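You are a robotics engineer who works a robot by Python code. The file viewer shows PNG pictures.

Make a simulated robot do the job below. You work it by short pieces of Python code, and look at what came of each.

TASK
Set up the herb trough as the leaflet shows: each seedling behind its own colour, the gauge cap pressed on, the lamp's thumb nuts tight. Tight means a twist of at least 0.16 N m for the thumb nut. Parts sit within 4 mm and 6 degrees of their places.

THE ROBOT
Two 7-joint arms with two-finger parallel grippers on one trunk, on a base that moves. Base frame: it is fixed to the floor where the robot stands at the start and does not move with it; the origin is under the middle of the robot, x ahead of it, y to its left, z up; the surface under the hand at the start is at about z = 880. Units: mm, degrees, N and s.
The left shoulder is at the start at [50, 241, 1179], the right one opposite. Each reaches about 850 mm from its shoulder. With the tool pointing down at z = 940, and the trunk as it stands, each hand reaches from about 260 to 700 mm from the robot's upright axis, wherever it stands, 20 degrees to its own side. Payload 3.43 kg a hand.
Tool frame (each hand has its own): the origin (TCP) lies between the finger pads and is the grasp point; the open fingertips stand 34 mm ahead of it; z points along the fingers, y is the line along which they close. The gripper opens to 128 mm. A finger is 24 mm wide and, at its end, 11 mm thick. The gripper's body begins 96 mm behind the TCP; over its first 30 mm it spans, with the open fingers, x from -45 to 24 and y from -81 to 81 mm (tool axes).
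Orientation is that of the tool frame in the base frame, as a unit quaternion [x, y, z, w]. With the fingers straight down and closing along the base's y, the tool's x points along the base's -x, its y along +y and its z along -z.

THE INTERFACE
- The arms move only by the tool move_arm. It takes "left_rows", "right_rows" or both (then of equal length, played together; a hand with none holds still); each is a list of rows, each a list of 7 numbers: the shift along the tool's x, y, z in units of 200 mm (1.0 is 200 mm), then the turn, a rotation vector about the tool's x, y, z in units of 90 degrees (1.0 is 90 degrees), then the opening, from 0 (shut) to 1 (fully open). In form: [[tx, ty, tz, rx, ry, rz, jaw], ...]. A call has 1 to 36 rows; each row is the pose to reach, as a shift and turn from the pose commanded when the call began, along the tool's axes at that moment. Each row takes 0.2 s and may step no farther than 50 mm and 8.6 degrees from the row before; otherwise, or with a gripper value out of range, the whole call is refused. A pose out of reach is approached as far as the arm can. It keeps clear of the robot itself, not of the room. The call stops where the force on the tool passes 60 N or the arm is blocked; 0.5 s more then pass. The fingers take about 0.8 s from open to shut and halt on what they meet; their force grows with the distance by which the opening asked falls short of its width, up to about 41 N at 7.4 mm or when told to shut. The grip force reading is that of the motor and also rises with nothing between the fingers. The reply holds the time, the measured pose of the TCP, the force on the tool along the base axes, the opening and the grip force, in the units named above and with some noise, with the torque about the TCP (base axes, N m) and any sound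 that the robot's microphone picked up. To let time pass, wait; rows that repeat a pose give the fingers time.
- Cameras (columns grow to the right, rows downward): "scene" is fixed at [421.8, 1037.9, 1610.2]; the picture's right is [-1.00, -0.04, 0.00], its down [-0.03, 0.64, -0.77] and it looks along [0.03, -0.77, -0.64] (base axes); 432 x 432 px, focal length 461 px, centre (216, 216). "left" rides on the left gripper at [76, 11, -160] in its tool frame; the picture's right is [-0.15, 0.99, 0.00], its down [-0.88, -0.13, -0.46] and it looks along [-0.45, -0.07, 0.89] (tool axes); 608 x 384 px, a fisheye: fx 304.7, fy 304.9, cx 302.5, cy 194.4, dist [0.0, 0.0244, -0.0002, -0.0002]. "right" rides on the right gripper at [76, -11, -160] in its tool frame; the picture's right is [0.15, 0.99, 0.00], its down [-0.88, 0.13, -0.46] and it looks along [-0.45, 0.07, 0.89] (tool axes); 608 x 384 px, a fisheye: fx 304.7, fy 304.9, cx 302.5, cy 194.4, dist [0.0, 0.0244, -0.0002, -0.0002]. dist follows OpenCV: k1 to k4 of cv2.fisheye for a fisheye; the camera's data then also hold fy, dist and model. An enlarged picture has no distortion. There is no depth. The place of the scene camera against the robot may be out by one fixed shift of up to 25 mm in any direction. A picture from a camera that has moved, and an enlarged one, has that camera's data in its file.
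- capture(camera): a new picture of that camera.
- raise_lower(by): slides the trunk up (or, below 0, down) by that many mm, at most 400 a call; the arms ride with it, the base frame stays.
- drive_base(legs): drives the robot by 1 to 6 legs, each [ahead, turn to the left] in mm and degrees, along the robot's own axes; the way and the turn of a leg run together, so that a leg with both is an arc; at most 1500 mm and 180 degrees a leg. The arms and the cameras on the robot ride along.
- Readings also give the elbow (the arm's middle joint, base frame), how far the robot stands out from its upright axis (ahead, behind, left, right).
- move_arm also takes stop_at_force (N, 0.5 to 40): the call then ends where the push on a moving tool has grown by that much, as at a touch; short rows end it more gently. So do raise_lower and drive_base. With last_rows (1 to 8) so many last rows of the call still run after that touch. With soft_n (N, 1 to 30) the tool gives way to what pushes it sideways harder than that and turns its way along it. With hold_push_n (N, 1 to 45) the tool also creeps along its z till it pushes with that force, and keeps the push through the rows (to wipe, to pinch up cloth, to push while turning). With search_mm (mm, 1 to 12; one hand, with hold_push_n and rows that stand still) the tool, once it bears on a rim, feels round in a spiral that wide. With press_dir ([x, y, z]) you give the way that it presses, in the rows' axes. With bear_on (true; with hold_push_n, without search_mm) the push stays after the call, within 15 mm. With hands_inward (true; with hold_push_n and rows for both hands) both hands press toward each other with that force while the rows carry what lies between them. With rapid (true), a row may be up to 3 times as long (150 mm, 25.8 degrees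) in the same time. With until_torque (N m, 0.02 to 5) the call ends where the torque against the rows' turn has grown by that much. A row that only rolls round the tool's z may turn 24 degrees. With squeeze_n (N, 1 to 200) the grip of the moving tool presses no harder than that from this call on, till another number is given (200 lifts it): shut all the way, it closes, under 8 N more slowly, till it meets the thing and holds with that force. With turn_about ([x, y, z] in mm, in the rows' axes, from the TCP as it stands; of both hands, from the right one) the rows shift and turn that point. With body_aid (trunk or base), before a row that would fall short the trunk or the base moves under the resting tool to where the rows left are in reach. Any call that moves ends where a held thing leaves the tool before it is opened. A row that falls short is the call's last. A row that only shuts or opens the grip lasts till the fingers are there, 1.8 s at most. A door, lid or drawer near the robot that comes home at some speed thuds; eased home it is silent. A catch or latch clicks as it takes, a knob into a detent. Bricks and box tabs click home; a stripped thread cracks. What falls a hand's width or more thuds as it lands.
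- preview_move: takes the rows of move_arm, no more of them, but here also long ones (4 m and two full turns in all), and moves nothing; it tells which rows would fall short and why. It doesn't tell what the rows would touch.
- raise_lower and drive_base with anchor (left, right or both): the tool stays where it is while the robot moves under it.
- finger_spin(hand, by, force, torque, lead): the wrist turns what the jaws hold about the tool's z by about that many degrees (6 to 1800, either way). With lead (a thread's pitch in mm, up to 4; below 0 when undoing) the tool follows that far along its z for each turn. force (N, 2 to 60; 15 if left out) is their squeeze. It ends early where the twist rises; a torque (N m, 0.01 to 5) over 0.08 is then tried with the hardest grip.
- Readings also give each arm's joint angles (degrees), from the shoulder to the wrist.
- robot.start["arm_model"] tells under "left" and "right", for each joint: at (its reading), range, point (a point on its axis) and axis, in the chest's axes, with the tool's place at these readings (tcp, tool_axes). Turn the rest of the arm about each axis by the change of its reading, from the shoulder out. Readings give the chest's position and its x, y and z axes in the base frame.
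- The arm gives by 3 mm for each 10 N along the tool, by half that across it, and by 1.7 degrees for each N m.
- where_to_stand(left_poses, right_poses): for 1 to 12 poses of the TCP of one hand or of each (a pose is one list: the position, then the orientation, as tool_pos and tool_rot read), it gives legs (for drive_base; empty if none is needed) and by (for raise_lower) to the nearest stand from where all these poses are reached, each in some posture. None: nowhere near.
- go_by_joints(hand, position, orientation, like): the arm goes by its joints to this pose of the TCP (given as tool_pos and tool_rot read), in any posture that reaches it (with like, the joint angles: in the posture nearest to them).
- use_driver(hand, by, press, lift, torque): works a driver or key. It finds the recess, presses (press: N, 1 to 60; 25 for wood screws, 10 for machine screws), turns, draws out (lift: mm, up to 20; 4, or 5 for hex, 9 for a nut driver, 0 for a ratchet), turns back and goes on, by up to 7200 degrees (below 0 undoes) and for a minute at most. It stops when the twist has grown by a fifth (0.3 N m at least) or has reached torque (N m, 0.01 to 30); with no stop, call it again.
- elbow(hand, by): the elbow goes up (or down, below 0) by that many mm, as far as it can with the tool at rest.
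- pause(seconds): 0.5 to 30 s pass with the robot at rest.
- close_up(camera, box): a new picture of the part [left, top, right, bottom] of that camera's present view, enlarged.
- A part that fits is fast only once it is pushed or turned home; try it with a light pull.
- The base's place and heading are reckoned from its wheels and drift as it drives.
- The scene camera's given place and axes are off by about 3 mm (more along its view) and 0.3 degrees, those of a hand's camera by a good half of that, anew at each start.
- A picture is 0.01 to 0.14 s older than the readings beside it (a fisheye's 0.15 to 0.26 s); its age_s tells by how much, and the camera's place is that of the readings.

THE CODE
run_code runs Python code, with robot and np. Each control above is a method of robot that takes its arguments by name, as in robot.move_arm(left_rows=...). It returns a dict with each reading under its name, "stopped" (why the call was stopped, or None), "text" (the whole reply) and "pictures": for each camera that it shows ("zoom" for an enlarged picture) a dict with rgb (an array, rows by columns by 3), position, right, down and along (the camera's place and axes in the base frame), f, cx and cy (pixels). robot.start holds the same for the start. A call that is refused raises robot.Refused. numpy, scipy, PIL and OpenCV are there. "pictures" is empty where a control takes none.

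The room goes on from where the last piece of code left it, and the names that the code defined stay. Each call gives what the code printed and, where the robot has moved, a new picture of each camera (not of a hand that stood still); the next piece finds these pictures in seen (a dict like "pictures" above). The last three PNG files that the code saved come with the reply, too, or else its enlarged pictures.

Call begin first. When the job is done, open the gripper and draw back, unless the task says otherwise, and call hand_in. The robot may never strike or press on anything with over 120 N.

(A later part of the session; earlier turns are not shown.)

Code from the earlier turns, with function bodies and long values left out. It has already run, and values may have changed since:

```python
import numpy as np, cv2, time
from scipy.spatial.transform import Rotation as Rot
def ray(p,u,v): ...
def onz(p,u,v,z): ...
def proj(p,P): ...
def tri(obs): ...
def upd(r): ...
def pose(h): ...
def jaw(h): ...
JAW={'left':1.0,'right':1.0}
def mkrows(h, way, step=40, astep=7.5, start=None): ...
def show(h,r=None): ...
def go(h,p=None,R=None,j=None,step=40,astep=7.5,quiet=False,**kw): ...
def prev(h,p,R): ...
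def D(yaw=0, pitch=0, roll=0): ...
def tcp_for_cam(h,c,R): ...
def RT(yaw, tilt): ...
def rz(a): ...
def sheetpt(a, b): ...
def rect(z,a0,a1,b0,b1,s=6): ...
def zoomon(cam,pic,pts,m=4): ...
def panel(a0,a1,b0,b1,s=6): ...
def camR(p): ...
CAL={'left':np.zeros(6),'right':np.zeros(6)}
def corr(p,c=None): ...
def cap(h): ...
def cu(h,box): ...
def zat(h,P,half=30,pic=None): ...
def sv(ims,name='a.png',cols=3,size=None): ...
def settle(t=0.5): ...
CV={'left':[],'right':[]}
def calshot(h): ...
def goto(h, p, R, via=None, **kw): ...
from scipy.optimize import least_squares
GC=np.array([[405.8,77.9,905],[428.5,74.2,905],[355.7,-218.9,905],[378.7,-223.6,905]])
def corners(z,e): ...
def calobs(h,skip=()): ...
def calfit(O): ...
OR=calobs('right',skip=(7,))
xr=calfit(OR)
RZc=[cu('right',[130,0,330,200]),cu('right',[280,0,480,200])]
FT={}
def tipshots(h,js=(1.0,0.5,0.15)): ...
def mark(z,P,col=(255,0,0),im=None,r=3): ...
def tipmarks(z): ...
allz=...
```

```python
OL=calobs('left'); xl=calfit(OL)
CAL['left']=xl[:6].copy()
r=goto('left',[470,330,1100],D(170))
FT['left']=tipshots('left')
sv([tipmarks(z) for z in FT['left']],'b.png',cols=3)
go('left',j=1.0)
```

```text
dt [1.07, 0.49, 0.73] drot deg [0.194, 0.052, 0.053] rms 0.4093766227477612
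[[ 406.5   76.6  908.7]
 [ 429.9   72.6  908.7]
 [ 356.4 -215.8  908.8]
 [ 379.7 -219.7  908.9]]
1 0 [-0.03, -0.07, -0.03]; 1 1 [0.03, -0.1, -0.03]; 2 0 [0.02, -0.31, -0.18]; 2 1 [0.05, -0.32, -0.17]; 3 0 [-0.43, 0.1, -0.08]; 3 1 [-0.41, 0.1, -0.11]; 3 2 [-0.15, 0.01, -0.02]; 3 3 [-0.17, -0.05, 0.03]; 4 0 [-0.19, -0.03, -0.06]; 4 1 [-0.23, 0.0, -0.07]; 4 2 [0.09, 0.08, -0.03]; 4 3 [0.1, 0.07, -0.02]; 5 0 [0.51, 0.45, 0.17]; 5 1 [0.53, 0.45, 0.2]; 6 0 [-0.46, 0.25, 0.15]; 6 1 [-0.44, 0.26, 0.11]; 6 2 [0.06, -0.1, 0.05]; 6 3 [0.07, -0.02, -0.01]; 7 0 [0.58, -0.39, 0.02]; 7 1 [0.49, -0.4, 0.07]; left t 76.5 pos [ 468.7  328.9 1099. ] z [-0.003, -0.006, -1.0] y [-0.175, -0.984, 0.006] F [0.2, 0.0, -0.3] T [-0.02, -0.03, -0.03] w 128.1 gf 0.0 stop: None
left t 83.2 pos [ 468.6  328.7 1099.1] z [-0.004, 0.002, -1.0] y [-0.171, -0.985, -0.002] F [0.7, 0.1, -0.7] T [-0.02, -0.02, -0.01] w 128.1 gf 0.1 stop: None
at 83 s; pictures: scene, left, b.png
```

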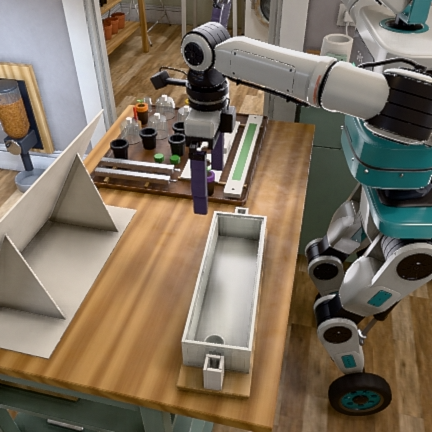

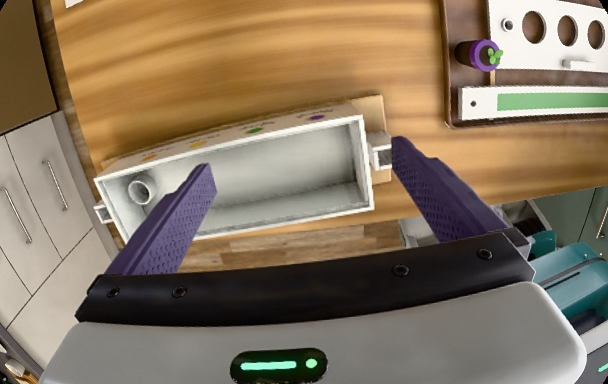

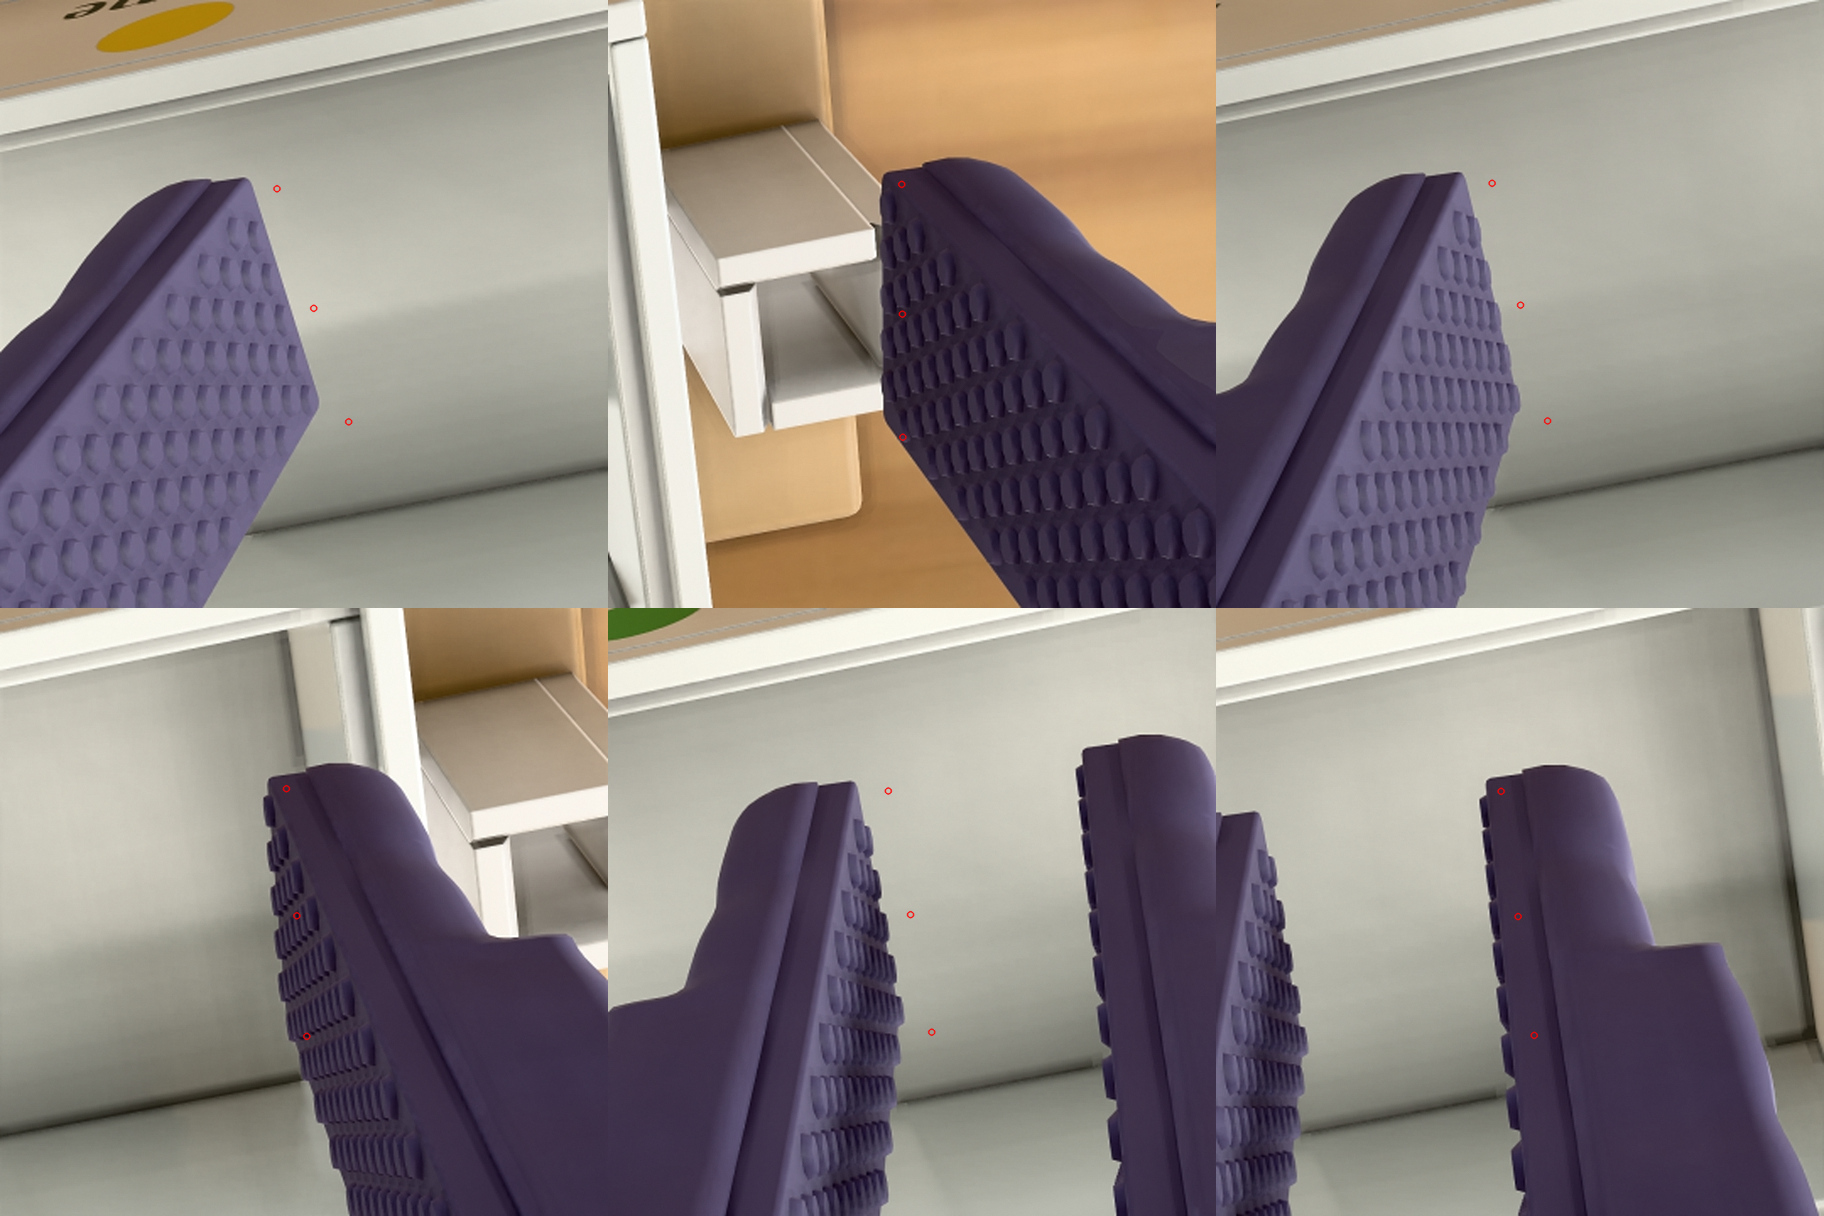

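```python
TP={'right':[(0,12,283,198),(0,-12,285,445),(1,12,342,210),(1,-12,270,438),(2,12,298,197),(3,12,332,209),(3,-12,275,440),(4,12,300,197),(5,12,319,209)],
'left':[(0,12,248,178),(0,-12,320,406),(1,12,276,173),(1,-12,276,420),(2,12,246,172),(3,12,268,170),(4,12,246,174),(5,12,270,171)]}
def calfit2(h,O,so=1.5):
    def res(x):
        X=x[6:18].reshape(4,3);r=[]
        for k,z,i,u,v in O:
            q=corr(z,x[:6]); o,d=ray(q,u,v); w=X[i]-o; r+=list((w-d*(w@d))/0.6)
        for k,xx,u,v in TP[h]:
            z=FT[h][k];p,R=z['tool'];P=p+R.apply([xx/12*x[20]+x[18],z['sg']*(z['w']/2+x[21])+x[19],34])
            q=corr(z,x[:6]); o,d=ray(q,u,v); w=P-o; r+=list((w-d*(w@d))/0.25)
        return np.r_[r,x[:3]/1.7,x[3:6]/0.003,x[18:20]/so]
    s=least_squares(res,np.r_[np.zeros(6),GC.ravel(),0,0,11.6,0.8],x_scale=np.r_[1,1,1,.003,.003,.003,np.ones(16)])
    r=s.fun[:3*len(O)].reshape(-1,3)*0.6;r2=s.fun[3*len(O):-8].reshape(-1,3)*.25
    print(h,'dt',np.round(s.x[:3],2).tolist(),'drot',np.round(np.degrees(s.x[3:6]),3).tolist(),'rms',np.sqrt((r**2).sum(1).mean()).round(2),np.sqrt((r2**2).sum(1).mean()).round(2),'off',s.x[18:].round(2).tolist(),'cost',s.cost.round(1))
    print(s.x[6:18].reshape(4,3).round(1).tolist()); return s.x
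for h,O in(('right',OR),('left',OL)):
    for so in (0.05,1.5): x=calfit2(h,O,so)
r=go('left',[540,230,960],D(170),j=0.2); 
r=go('left',[540,230,925]); settle()
r=go('left',[540,230,905],step=2,stop_at_force=3); r=settle(1.0); show('left'); print(r['left_mean force'])
zt=zat('left',[540,230,880],50); sv([zt])
r=go('left',[540,230,1000])
```

```text
right dt [1.47, 0.44, 4.1] drot [0.103, -0.173, -0.004] rms 0.81 0.22 off [-0.0, -0.03, 11.51, 0.79] cost 29.6
[[406.5, 77.3, 906.1], [429.9, 73.2, 906.0], [355.8, -217.1, 905.2], [379.3, -221.1, 905.3]]
right dt [0.25, 0.49, 4.15] drot [0.123, -0.028, 0.039] rms 0.74 0.22 off [-0.1, -0.77, 11.51, 0.79] cost 25.3
[[406.4, 77.2, 906.0], [429.8, 73.2, 906.0], [355.7, -217.1, 905.2], [379.3, -221.1, 905.2]]
left dt [4.75, 1.92, -0.87] drot [0.214, -0.384, -0.124] rms 0.88 0.24 off [0.02, -0.06, 11.82, 0.97] cost 33.9
[[406.2, 76.4, 912.4], [429.4, 72.4, 912.4], [356.9, -214.5, 912.6], [380.1, -218.1, 913.0]]
left dt [1.2, 0.66, -0.77] drot [0.086, 0.049, 0.012] rms 0.43 0.1 off [1.2, -1.94, 11.76, 0.84] cost 7.5
[[406.5, 76.6, 910.5], [429.8, 72.5, 910.6], [356.6, -215.8, 910.4], [379.9, -219.7, 910.4]]
left t 84.8 pos [539.9 230.4 960.5] z [-0.0, -0.002, -1.0] y [-0.173, -0.985, 0.002] F [-0.3, 0.0, 0.2] T [-0.01, 0.01, 0.03] w 25.3 gf 0.1 stop: None
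left t 85.6 pos [540.4 230.2 924.7] z [-0.0, -0.002, -1.0] y [-0.171, -0.985, 0.002] F [-0.1, -0.5, 0.3] T [-0.03, -0.02, -0.01] w 25.3 gf 0.1 stop: None
left t 88.1 pos [540.4 231.2 914.6] z [-0.0, -0.002, -1.0] y [-0.171, -0.985, 0.002] F [0.0, -0.7, 0.1] T [0.01, 0.01, 0.02] w 25.3 gf 0.1 stop: stopped in row 7 (left hand): the force on the tool changed by as much as was asked; the commanded pose now lies on the row's line, as far along as the tool got
left t 89.1 pos [540.4 231.2 914.6] z [-0.0, -0.002, -1.0] y [-0.171, -0.985, 0.002] F [0.7, -0.1, -0.9] T [-0.02, 0.01, -0.02] w 25.3 gf 0.0 stop: None
[0.38, 0.01, -0.13]
left t 90.1 pos [538.4 229.1 999.9] z [-0.0, -0.004, -1.0] y [-0.171, -0.985, 0.004] F [0.2, -1.3, -0.8] T [-0.01, 0.03, 0.06] w 25.3 gf 0.1 stop: None
at 90 s; pictures: scene, left, a.png
```

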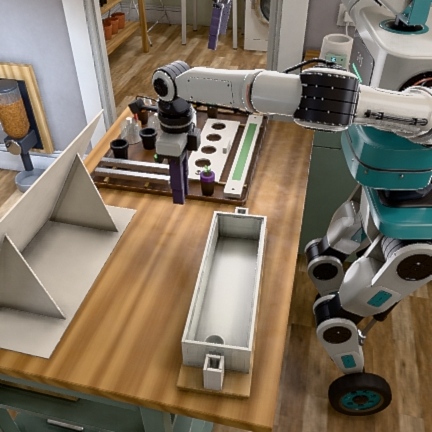

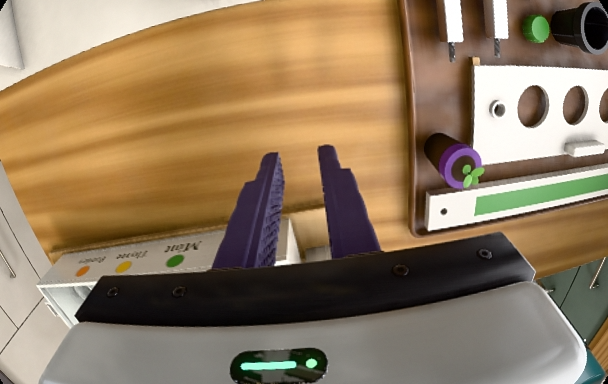

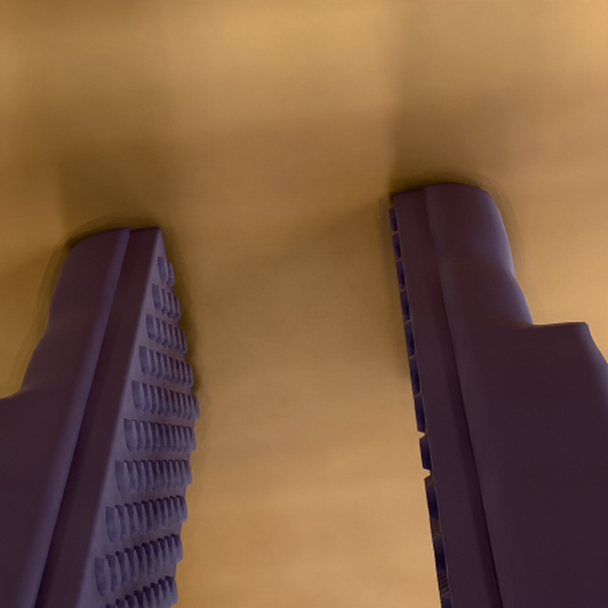

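```python
xr=calfit2('right',OR,1.5); xl=calfit2('left',OL,1.5)
CAL['right']=xr[:6].copy(); CAL['left']=xl[:6].copy()
OFF={'right':np.array([xr[18],xr[19],0]),'left':np.array([xl[18],xl[19],0])}
r=go('left',[470,480,1130],D(170),j=1.0)
r=go('right',[330,-100,1080],D(-190),j=0.2)
r=go('right',[300,0,1000],D(-100)); r=go('right',[300,0,927]); settle()
r=go('right',[300,0,902],step=2,stop_at_force=3); r=settle(1.0); show('right'); print(r['right_mean force'])
r=go('right',[300,0,1050])
```

```text
right dt [0.25, 0.49, 4.15] drot [0.123, -0.028, 0.039] rms 0.74 0.22 off [-0.1, -0.77, 11.51, 0.79] cost 25.3
[[406.4, 77.2, 906.0], [429.8, 73.2, 906.0], [355.7, -217.1, 905.2], [379.3, -221.1, 905.2]]
left dt [1.2, 0.66, -0.77] drot [0.086, 0.049, 0.012] rms 0.43 0.1 off [1.2, -1.94, 11.76, 0.84] cost 7.5
[[406.5, 76.6, 910.5], [429.8, 72.5, 910.6], [356.6, -215.8, 910.4], [379.9, -219.7, 910.4]]
left t 92.2 pos [ 470.   480.1 1129.3] z [0.003, -0.006, -1.0] y [-0.173, -0.985, 0.006] F [-0.5, -0.5, 0.4] T [-0.01, 0.0, 0.01] w 127.9 gf 0.1 stop: None
right t 94.7 pos [ 329.2 -100.3 1079.4] z [-0.002, -0.004, -1.0] y [-0.175, -0.985, 0.004] F [0.5, 0.5, 0.3] T [0.05, 0.03, 0.0] w 26.2 gf 0.1 stop: None
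right t 97.6 pos [ 299.9    0.9 1000.3] z [0.002, 0.001, -1.0] y [0.985, -0.17, 0.001] F [0.3, -0.4, -0.3] T [-0.01, -0.02, -0.05] w 26.2 gf 0.0 stop: None
right t 98.5 pos [301.8  -2.7 925.4] z [0.0, 0.003, -1.0] y [0.985, -0.173, -0.0] F [0.0, 0.0, 0.2] T [-0.02, 0.02, -0.01] w 26.2 gf 0.2 stop: None
right t 101.2 pos [298.6  -0.5 915.8] z [0.0, 0.003, -1.0] y [0.985, -0.173, -0.0] F [0.4, -0.8, 1.2] T [-0.02, 0.03, 0.0] w 26.2 gf 0.0 stop: stopped in row 9 (right hand): the force on the tool changed by as much as was asked; the commanded pose now lies on the row's line, as far along as the tool got
right t 102.2 pos [298.7  -0.5 915.8] z [0.002, 0.004, -1.0] y [0.985, -0.173, 0.001] F [-0.7, 0.0, 0.5] T [-0.01, -0.02, -0.04] w 26.2 gf 0.2 stop: None
[-0.47, 0.05, 0.08]
right t 103.5 pos [ 300.3    2.2 1046. ] z [0.002, 0.004, -1.0] y [0.985, -0.173, 0.001] F [0.0, -0.9, 0.5] T [0.01, 0.0, 0.01] w 26.2 gf 0.0 stop: None
at 103 s; pictures: scene, right, left
```

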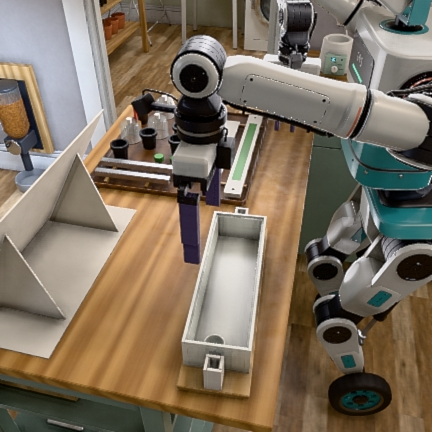

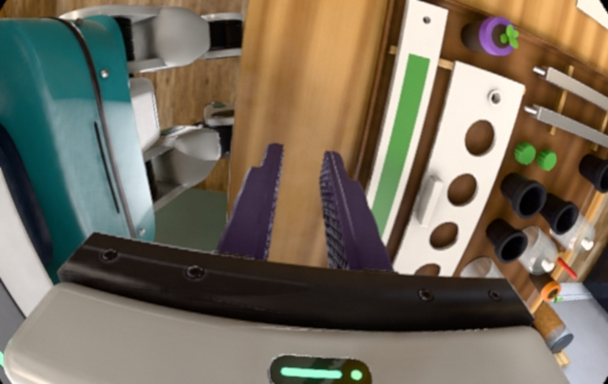

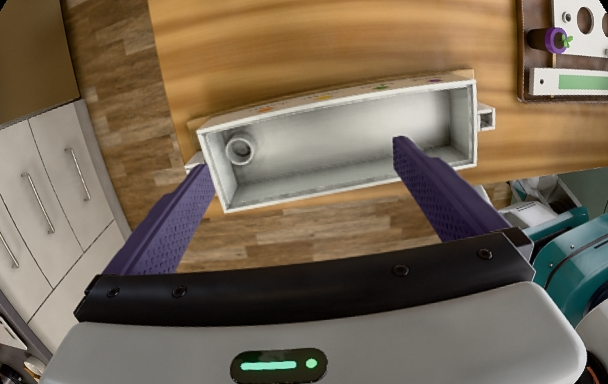

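```python
CMD={'left':None,'right':None}
def go(h,p=None,R=None,j=None,step=40,astep=8,quiet=False,hold=0,via=(),**kw):
    pm,Rm=pose(h)
    c=CMD[h] or (pm,Rm)
    if p is None:p=c[0]
    if R is None:R=c[1]
    if j is None:j=JAW[h]
    JAW[h]=j; p=np.array(p,float)
    rows=mkrows(h,[(a,b,j) for a,b in via]+[(p,R,j)],step,astep,start=c)
    rows+= [rows[-1]]*hold
    assert len(rows)<=36,len(rows)
    r=upd(robot.move_arm(**{h+'_rows':rows},**kw))
    pm,Rm=pose(h)
    if r['stopped'] or kw.get('hold_push_n') or kw.get('soft_n') or np.linalg.norm(pm-p)>5: CMD[h]=None
    else: CMD[h]=(p+0.25*(pm-p),Rot.from_rotvec(0.25*(Rm*R.inv()).as_rotvec())*R)
    if not quiet: show(h)
    return r
def fine(h,p,R,n=3,tol=0.4,atol=0.15):
    p=np.array(p,float)
    for i in range(n):
        pm,Rm=pose(h); e=p-pm; er=(R*Rm.inv())
        if np.linalg.norm(e)<tol and np.degrees(er.magnitude())<atol: break
        rows=mkrows(h,[(p,R,JAW[h])]); rows+=rows[-1:]
        r=upd(robot.move_arm(**{h+'_rows':rows}))
        print('  fine',e.round(2).tolist(),np.degrees(er.as_rotvec()).round(2).tolist())
    CMD[h]=None; pm,Rm=pose(h); print('  left over',(p-pm).round(2).tolist(),np.degrees((R*Rm.inv()).as_rotvec()).round(2).tolist())
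r=go('right',[420,-250,1100],D(-190),j=1.0)
TV=[]
def tview(p,R,pts,half=45):
    go('left',p,R); settle(); pic=cap('left'); zs=[zat('left',q,half,pic) for q in pts]; TV.append((pic,zs)); return zs
z1=tview([450,570,1070],D(260),[[452,600,955]],62)
z2=tview([410,300,1070],D(260),[[402,275,955]],62)
z3=tview([410,290,1070],D(80),[[402,275,955]],62) if go('left',[410,300,1080],D(170)) else 0
z4=tview([445,560,1070],D(80),[[452,600,955]],62)
fine('left',[445,560,1070],D(80))
sv(z1+z4+z2+z3,cols=2)
```

```text
right t 106.4 pos [ 420.9 -251.5 1102.9] z [0.0, 0.002, -1.0] y [-0.169, -0.986, -0.002] F [-0.1, -0.3, 0.6] T [-0.01, 0.0, 0.01] w 128.0 gf 0.1 stop: None
left t 109.2 pos [ 450.6  569.7 1069.1] z [0.007, -0.005, -1.0] y [0.985, -0.173, 0.007] F [0.1, -0.1, 0.2] T [-0.02, -0.04, -0.02] w 127.9 gf 0.0 stop: None
left t 111.6 pos [ 409.1  297.5 1069.2] z [-0.001, 0.004, -1.0] y [0.984, -0.176, -0.002] F [0.1, -0.4, 0.4] T [0.0, 0.01, 0.03] w 127.9 gf 0.2 stop: None
left t 115.0 pos [ 411.   299.6 1078.5] z [-0.004, 0.0, -1.0] y [-0.173, -0.985, 0.0] F [-0.4, 0.0, -0.5] T [0.01, -0.01, 0.0] w 127.9 gf 0.1 stop: None
left t 117.9 pos [ 410.9  291.  1070.3] z [0.003, 0.003, -1.0] y [-0.984, 0.176, -0.003] F [0.4, -0.3, -0.2] T [-0.01, 0.01, -0.02] w 127.9 gf 0.1 stop: None
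left t 120.4 pos [ 443.8  561.8 1068.3] z [0.002, 0.001, -1.0] y [-0.985, 0.173, -0.001] F [0.0, -0.2, 0.1] T [0.03, -0.03, 0.01] w 127.9 gf 0.1 stop: None
  fine [1.0, -1.7, 1.7] [-0.07, 0.09, -0.02]
  fine [-0.4, 0.5, -0.2] [0.01, 0.16, -0.02]
  fine [-0.7, 0.2, -0.3] [-0.03, -0.32, -0.1]
  left over [-0.1, 0.2, -0.4] [-0.06, 0.25, -0.02]
at 123 s; pictures: scene, right, left, a.png
```

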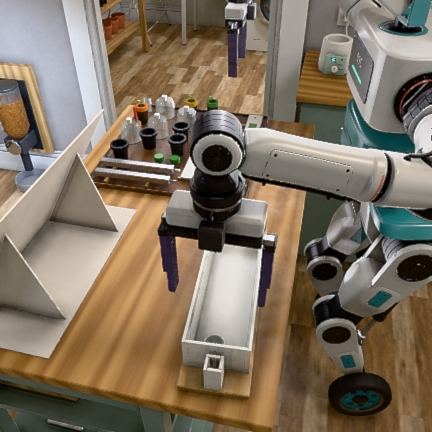

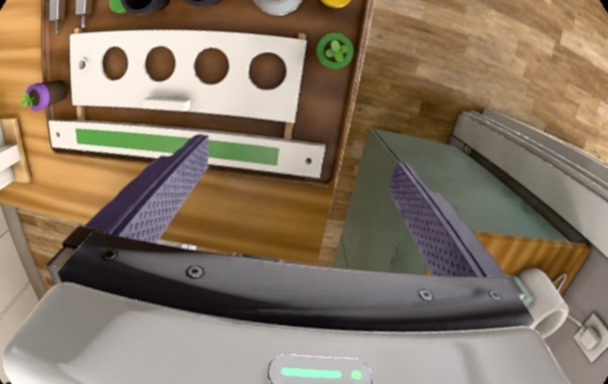

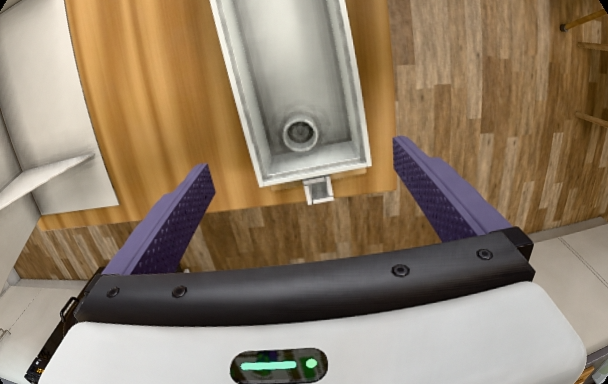

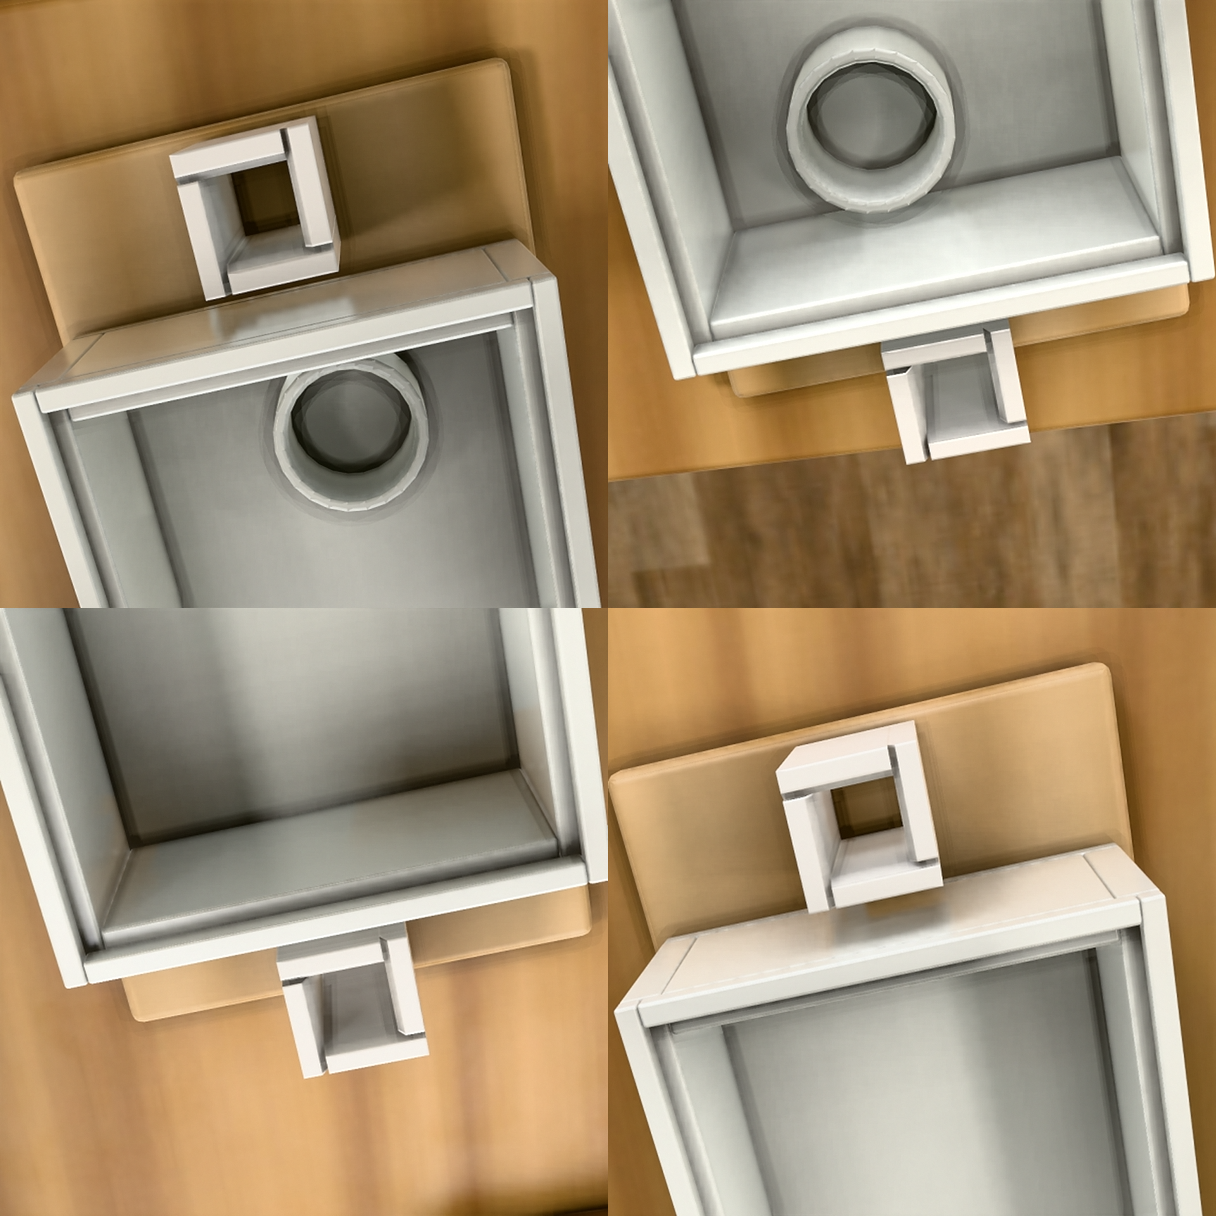

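```python
a,b,c,d=z1[0],z4[0],z2[0],z3[0]
T={'F_near_out':[(a,12,396),(b,606,279)],'F_far_out':[(a,556,276),(b,66,379)],'F_near_in':[(a,47,413),(b,575,253)],'F_far_in':[(a,533,305),(b,84,347)],
'Fs_near_tip':[(a,171,155),(b,422,442)],'Fs_far_tip':[(a,304,123),(b,299,464)],'Fs_near_base':[(a,206,300),(b,403,328)],'Fs_far_base':[(a,339,272),(b,274,348)],
'N_near_out':[(c,66,380),(d,559,288)],'N_far_out':[(c,608,272),(d,7,404)],'N_near_in':[(c,84,346),(d,533,318)],'N_far_in':[(c,580,248),(d,43,419)],
'Ns_near_tip':[(c,305,470),(d,300,119)],'Ns_far_tip':[(c,429,446),(d,168,161)],'Ns_near_base':[(c,277,348),(d,335,277)],'Ns_far_base':[(c,406,326),(d,202,305)],
'well':[(a,352,434),(b,262,131)],'wellbot':[(a,351,414),(b,264,105)],'board':[(a,505,59),(b,126,398)],'board2':[(c,135,413),(d,500,55)],'ledge':[(a,73,420),(b,551,238)]}
TT={}
for k,o in T.items():
    X,e=tri(o);TT[k]=X; print(k,X,e)
```

```text
F_near_out [391.6 608.5 964.8] [0.1 0.1]
F_far_out [501.5 595.7 964.1] [0.3 0.3]
F_near_in [395.9 602.7 961.5] [0.1 0.1]
F_far_in [496.1 591.3 961.1] [0.3 0.3]
Fs_near_tip [436.9 639.4 951.6] [0.3 0.3]
Fs_far_tip [463.9 636.4 951.6] [0. 0.]
Fs_near_base [433.4 612.  951.5] [0.3 0.3]
Fs_far_base [460.9 608.3 950.4] [0.4 0.4]
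N_near_out [353.1 281.  965.9] [0.9 0.9]
N_far_out [461.9 268.7 966.6] [0. 0.]
N_near_in [358.7 285.7 963.2] [0.7 0.7]
N_far_in [457.6 274.2 963.7] [0.6 0.6]
Ns_near_tip [390.4 238.5 948.9] [0.1 0.1]
Ns_far_tip [417.5 237.2 952.1] [0.5 0.5]
Ns_near_base [393.4 268.4 950.5] [0.6 0.6]
Ns_far_base [420.7 265.  951.9] [0.5 0.5]
well [450.8 569.8 924.1] [0.3 0.3]
wellbot [450.6 569.8 903.1] [0.3 0.3]
board [509.4 633.2 896.1] [0.1 0.1]
board2 [345.2 243.4 896.6] [0.7 0.7]
ledge [399.5 599.3 958.8] [0.2 0.2]
at 123 s; pictures: none, as the robot has not moved
```

```python
def touch(h,p,R,z0,z1,f=3,step=2):
    go(h,[p[0],p[1],z0],R,hold=1); 
    r=go(h,[p[0],p[1],z1],R,step=step,stop_at_force=f); r=settle(0.8); q=pose(h)[0]; print('touch',h,q,r[h+'_mean force']); return q
go('right',[366,-200,1050],D(-190),j=0.05)
touch('right',[368,-215],D(-190),956,930)
go('right',[368,-215,1060]); go('right',[450,-330,1100],j=1.0)
go('left',[420,150,1100],D(80),j=0.05); go('left',[415,65,1050])
touch('left',[415,65],D(80),956,930)
go('left',[415,65,1070])
```

```text
right t 123.9 pos [ 366.5 -199.7 1051. ] z [-0.0, -0.002, -1.0] y [-0.175, -0.985, 0.002] F [0.1, 0.3, 0.5] T [-0.05, 0.02, 0.03] w 5.6 gf 0.1 stop: None
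right t 125.1 pos [ 369.1 -215.8  957.3] z [-0.0, -0.002, -1.0] y [-0.175, -0.985, 0.002] F [0.4, 0.0, -1.0] T [-0.02, -0.02, 0.0] w 5.6 gf 0.0 stop: None
right t 127.9 pos [ 369.5 -215.2  938.9] z [-0.0, -0.002, -1.0] y [-0.175, -0.985, 0.002] F [0.1, 0.6, -0.3] T [-0.01, 0.04, 0.01] w 5.6 gf 0.1 stop: stopped in row 12 (right hand): the force on the tool changed by as much as was asked; the commanded pose now lies on the row's line, as far along as the tool got
touch right [ 369.5 -215.2  938.9] [0.29, -0.13, 0.52]
right t 129.9 pos [ 366.1 -214.7 1062.6] z [0.002, -0.002, -1.0] y [-0.175, -0.985, 0.002] F [0.9, 0.8, 0.1] T [-0.02, 0.0, -0.06] w 5.6 gf 0.1 stop: None
right t 131.6 pos [ 451.9 -330.2 1100.1] z [0.002, -0.002, -1.0] y [-0.173, -0.985, 0.002] F [1.2, 0.7, 0.4] T [0.0, -0.02, 0.0] w 127.3 gf 0.1 stop: None
left t 134.3 pos [ 419.8  150.7 1101. ] z [0.003, 0.005, -1.0] y [-0.986, 0.166, -0.002] F [0.1, -0.7, -0.1] T [-0.02, 0.01, 0.01] w 5.8 gf 0.1 stop: None
left t 135.4 pos [ 416.7   65.1 1047.2] z [0.002, 0.007, -1.0] y [-0.986, 0.168, -0.001] F [0.0, -0.1, 0.0] T [-0.01, 0.0, 0.01] w 5.8 gf 0.0 stop: None
left t 136.6 pos [414.6  63.4 955.8] z [-0.005, 0.003, -1.0] y [-0.984, 0.176, 0.006] F [-0.3, -0.2, -0.6] T [0.01, 0.02, -0.01] w 5.8 gf 0.1 stop: None
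left t 139.2 pos [415.5  64.7 941. ] z [-0.005, 0.003, -1.0] y [-0.984, 0.176, 0.006] F [0.1, 0.3, -0.2] T [-0.03, 0.0, -0.02] w 5.8 gf 0.1 stop: stopped in row 11 (left hand): the force on the tool changed by as much as was asked; the commanded pose now lies on the row's line, as far along as the tool got
touch left [415.5  64.7 941. ] [-0.16, 0.22, 0.18]
left t 141.2 pos [ 414.6   65.8 1069.2] z [-0.001, 0.002, -1.0] y [-0.984, 0.176, 0.002] F [0.5, 0.5, 0.2] T [-0.04, 0.0, -0.06] w 5.8 gf 0.1 stop: None
at 141 s; pictures: scene, right, left
```

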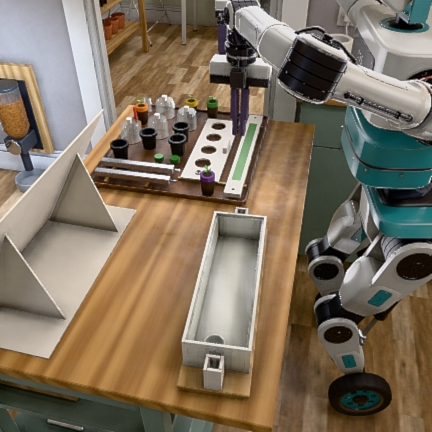

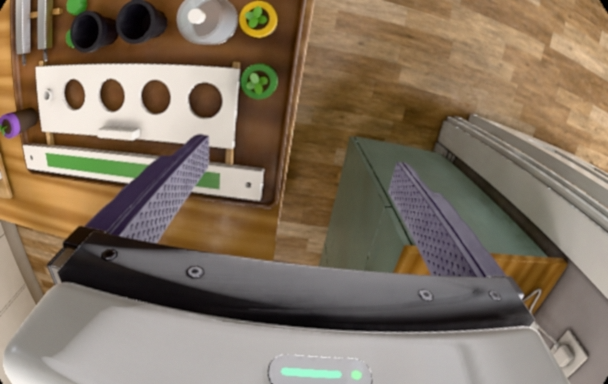

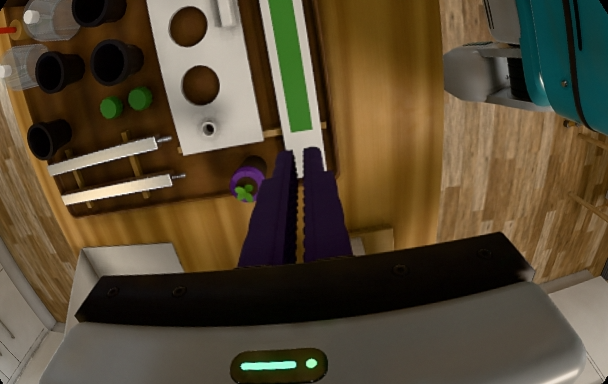

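```python
def calfit3(h,O,zl,so=1.5):
    def res(x):
        X=x[6:18].reshape(4,3);r=[]
        for k,z,i,u,v in O:
            q=corr(z,x[:6]); o,d=ray(q,u,v); w=X[i]-o; r+=list((w-d*(w@d))/0.6)
        for k,xx,u,v in TP[h]:
            z=FT[h][k];p,R=z['tool'];P=p+R.apply([xx/12*x[20]+x[18],z['sg']*(z['w']/2+x[21])+x[19],34])
            q=corr(z,x[:6]); o,d=ray(q,u,v); w=P-o; r+=list((w-d*(w@d))/0.25)
        return np.r_[r,x[:3]/1.7,x[3:6]/0.003,x[18:20]/so,(X[:,2]-zl)/0.5]
    s=least_squares(res,np.r_[np.zeros(6),GC.ravel(),0,0,11.6,0.8],x_scale=np.r_[1,1,1,.003,.003,.003,np.ones(16)])
    r=s.fun[:3*len(O)].reshape(-1,3)*0.6;r2=s.fun[3*len(O):-12].reshape(-1,3)*.25
    print(h,'dt',np.round(s.x[:3],2).tolist(),'drot',np.round(np.degrees(s.x[3:6]),3).tolist(),'rms',np.sqrt((r**2).sum(1).mean()).round(2),np.sqrt((r2**2).sum(1).mean()).round(2),'off',s.x[18:].round(2).tolist(),'cost',s.cost.round(1))
    print(s.x[6:18].reshape(4,3).round(1).tolist()); return s.x
xl3=calfit3('left',OL,907.0)
for k,o in T.items():
    X,e=tri([(corr(p,xl3[:6]),u,v) for p,u,v in o]); print(k,X,e)
go('left',[400,270,1070],D(80))
touch('left',[410.5,274.8],D(80),1012,985)
go('left',[410,275,1080])
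```

```text
left dt [1.24, 0.09, 0.06] drot [0.154, 0.017, 0.001] rms 0.5 0.17 off [1.98, -1.91, 11.7, 0.6] cost 11.5
[[406.5, 76.9, 907.2], [430.0, 72.9, 907.2], [356.2, -217.4, 907.1], [379.7, -221.4, 907.1]]
F_near_out [391.3 608.8 962.3] [0. 0.]
F_far_out [501.8 595.9 961.6] [0.2 0.2]
F_near_in [395.6 602.9 959. ] [0. 0.]
F_far_in [496.4 591.5 958.6] [0.1 0.1]
Fs_near_tip [436.9 639.9 948.9] [0.2 0.2]
Fs_far_tip [464.  636.7 948.9] [0.2 0.2]
Fs_near_base [433.3 612.2 948.9] [0.2 0.2]
Fs_far_base [461.  608.5 947.7] [0.3 0.3]
N_near_out [352.8 281.  963.4] [0.8 0.8]
N_far_out [462.2 268.5 964.1] [0.1 0.1]
N_near_in [358.5 285.7 960.6] [0.6 0.6]
N_far_in [457.9 274.1 961.1] [0.5 0.5]
Ns_near_tip [390.2 238.2 946.2] [0.2 0.2]
Ns_far_tip [417.5 236.9 949.4] [0.4 0.4]
Ns_near_base [393.4 268.3 947.8] [0.5 0.5]
Ns_far_base [420.7 264.8 949.2] [0.4 0.4]
well [450.9 569.9 921.1] [0.2 0.2]
wellbot [450.6 569.8 900. ] [0.2 0.2]
board [509.9 633.6 892.8] [0.1 0.1]
board2 [344.8 243.  893.3] [0.5 0.5]
ledge [399.3 599.4 956.2] [0.1 0.1]
left t 142.8 pos [ 396.4  270.2 1067.9] z [0.002, -0.009, -1.0] y [-0.984, 0.176, -0.004] F [-1.8, 0.5, 0.3] T [0.01, -0.01, 0.01] w 5.8 gf 0.0 stop: None
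left t 143.6 pos [ 411.2  274.7 1010.2] z [-0.002, -0.004, -1.0] y [-0.984, 0.176, 0.001] F [0.4, 0.2, -0.1] T [-0.02, 0.02, -0.03] w 5.8 gf 0.1 stop: None
left t 145.9 pos [411.3 274.9 995.9] z [0.001, -0.004, -1.0] y [-0.985, 0.173, -0.002] F [0.4, 0.5, 0.7] T [0.0, 0.02, 0.01] w 5.8 gf 0.0 stop: stopped in row 9 (left hand): the force on the tool changed by as much as was asked; the commanded pose now lies on the row's line, as far along as the tool got
touch left [411.3 274.8 995.9] [-0.17, 0.25, 0.2]
left t 147.8 pos [ 408.7  274.4 1079.3] z [0.001, -0.004, -1.0] y [-0.984, 0.178, -0.002] F [0.6, 0.5, 0.4] T [0.0, 0.03, -0.02] w 5.8 gf 0.1 stop: None
at 148 s; pictures: scene, left
```

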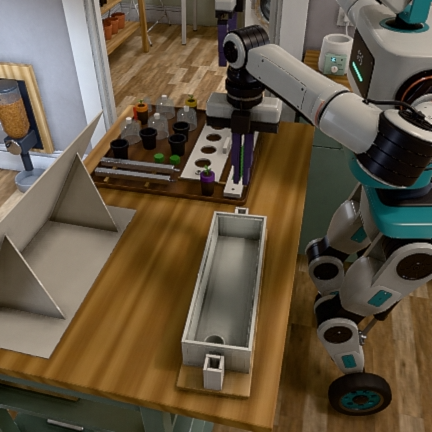

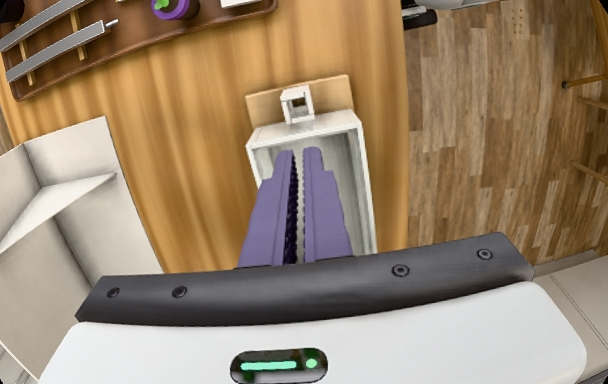

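```python
CAL['left']=xl3[:6].copy(); OFF['left']=np.array([xl3[18],xl3[19],0])
for k,o in T.items(): TT[k]=tri([(corr(p),u,v) for p,u,v in o])[0]
go('left',[440,480,1100],D(80),j=1.0)
def circ(c,r,n=72):
    a=np.linspace(0,2*np.pi,n,endpoint=False); return np.array(c,float)+np.stack([r*np.cos(a),r*np.sin(a),0*a],1)
def line(z,P,im=None,col=(255,0,0),closed=True):
    im=(z['rgb'].copy() if im is None else im)
    uv=np.clip((proj(z,P)-.5)*16,-1e6,1e6).round().astype(np.int32)
    cv2.polylines(im,[uv],closed,col,1,cv2.LINE_AA,4); return im
go('right',[680,-270,1050],D(-190,-25)); settle(); Rd=cap('right')
RZd=[zat('right',[712,-230,930],55,Rd),zat('right',[705,-332,910],40,Rd)]
go('right',[590,-120,1030],D(-190,-42)); settle(); Re=cap('right')
RZe=[zat('right',[712,-230,930],50,Re),zat('right',[705,-332,910],35,Re)]
sv(RZd+RZe,cols=2)
```

```text
left t 149.5 pos [ 437.   478.6 1099.4] z [-0.006, 0.0, -1.0] y [-0.985, 0.17, 0.006] F [-0.4, -0.1, 0.0] T [-0.02, -0.02, -0.01] w 127.7 gf 0.1 stop: None
right t 151.6 pos [ 680.4 -270.5 1050.9] z [0.417, -0.075, -0.906] y [-0.172, -0.985, 0.003] F [-0.8, -0.4, -0.1] T [0.02, 0.04, -0.03] w 127.3 gf 0.1 stop: None
right t 153.7 pos [ 593.2 -119.2 1028.9] z [0.663, -0.111, -0.741] y [-0.168, -0.986, -0.003] F [-0.4, 0.4, -0.2] T [0.02, 0.0, -0.01] w 127.3 gf 0.1 stop: None
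at 154 s; pictures: scene, right, left, a.png
```

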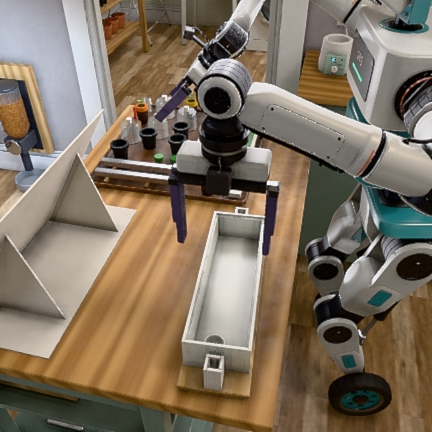

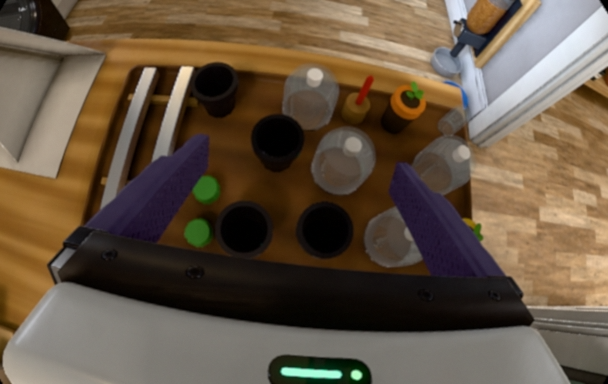

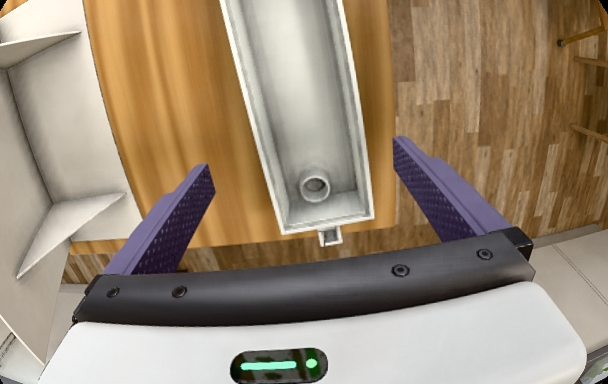

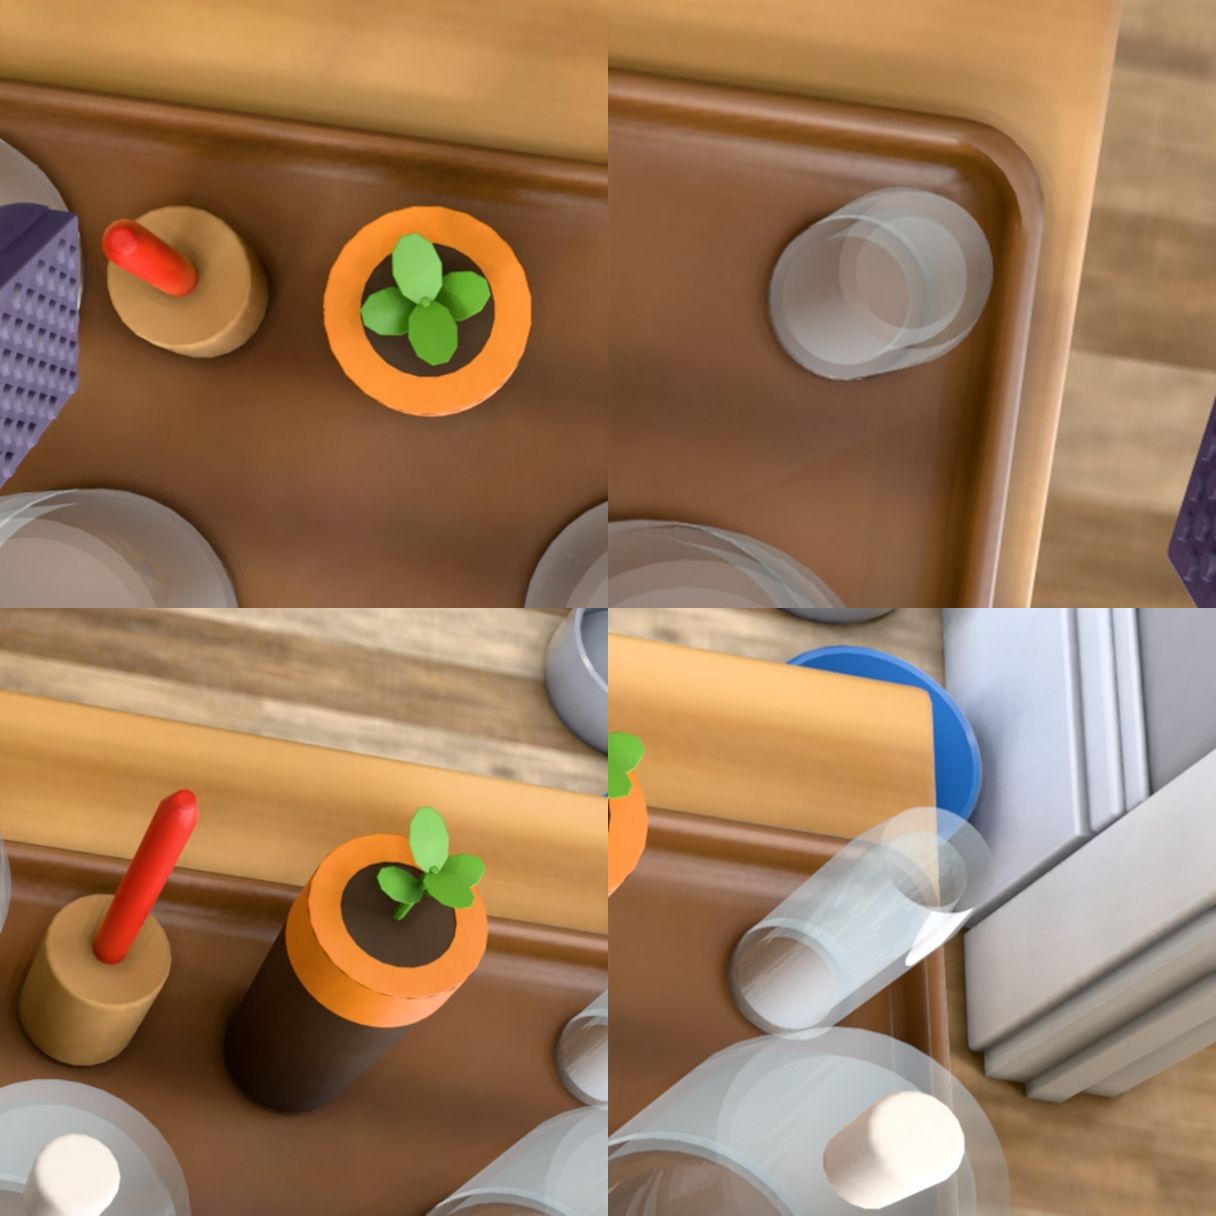

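```python
a,b=RZd;c,d=RZe
def rad(z,P,u,v): return np.linalg.norm((onz(z,u,v,P[2])-P)[:2])
M={'ftop':[(a,120,238),(c,184,191)],'fcork':[(a,179,275),(c,110,342)],'otop':[(a,428,310),(c,399,307)],'oleaf':[(a,425,301),(c,433,263)],
'capbot':[(b,238,298),(d,177,367)],'captop':[(b,301,271),(d,318,264)]}
Q={}
for k,o in M.items():
    Q[k],e=tri(o); print(k,Q[k],e)
print('cork r',rad(a,Q['fcork'],108,277),'orange r',rad(a,Q['otop'],324,312),rad(a,Q['otop'],531,310),'cap r',rad(b,Q['capbot'],161,298),rad(b,Q['capbot'],238,379))
fx,fy,_=Q['fcork'];ox,oy,oz=Q['otop'];cx,cy,_=Q['capbot']
ims=[]
for z in(a,c):
    im=z['rgb'].copy()
    for cc,r in(([fx,fy,Q['fcork'][2]],12),([fx,fy,884],12),([fx,fy,Q['ftop'][2]-3],3),([ox,oy,oz],17),([ox,oy,oz-13],17),([ox,oy,884],13)): line(z,circ(cc,r),im,(0,255,255))
    ims.append(im)
for z in(b,d):
    im=z['rgb'].copy()
    for cc,r in(([cx,cy,884],10.5),([cx,cy,Q['captop'][2]],7)): line(z,circ(cc,r),im,(0,255,255))
    ims.append(im)
sv(ims,cols=2)
```

```text
ftop [ 722.7 -201.3  960.9] [0.6 0.6]
fcork [ 722.8 -201.6  910.9] [0.6 0.6]
otop [ 711.2 -250.4  941.5] [0.5 0.5]
oleaf [ 711.4 -250.3  955.7] [0.5 0.5]
capbot [ 709.8 -329.6  884.7] [0.3 0.3]
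captop [ 709.4 -330.7  924.2] [0.6 0.6]
cork r 14.129213565225056 orange r 18.77735644417727 18.04252532177211 cap r 11.930585579004797 12.828591692160657
at 154 s; pictures: a.png
```

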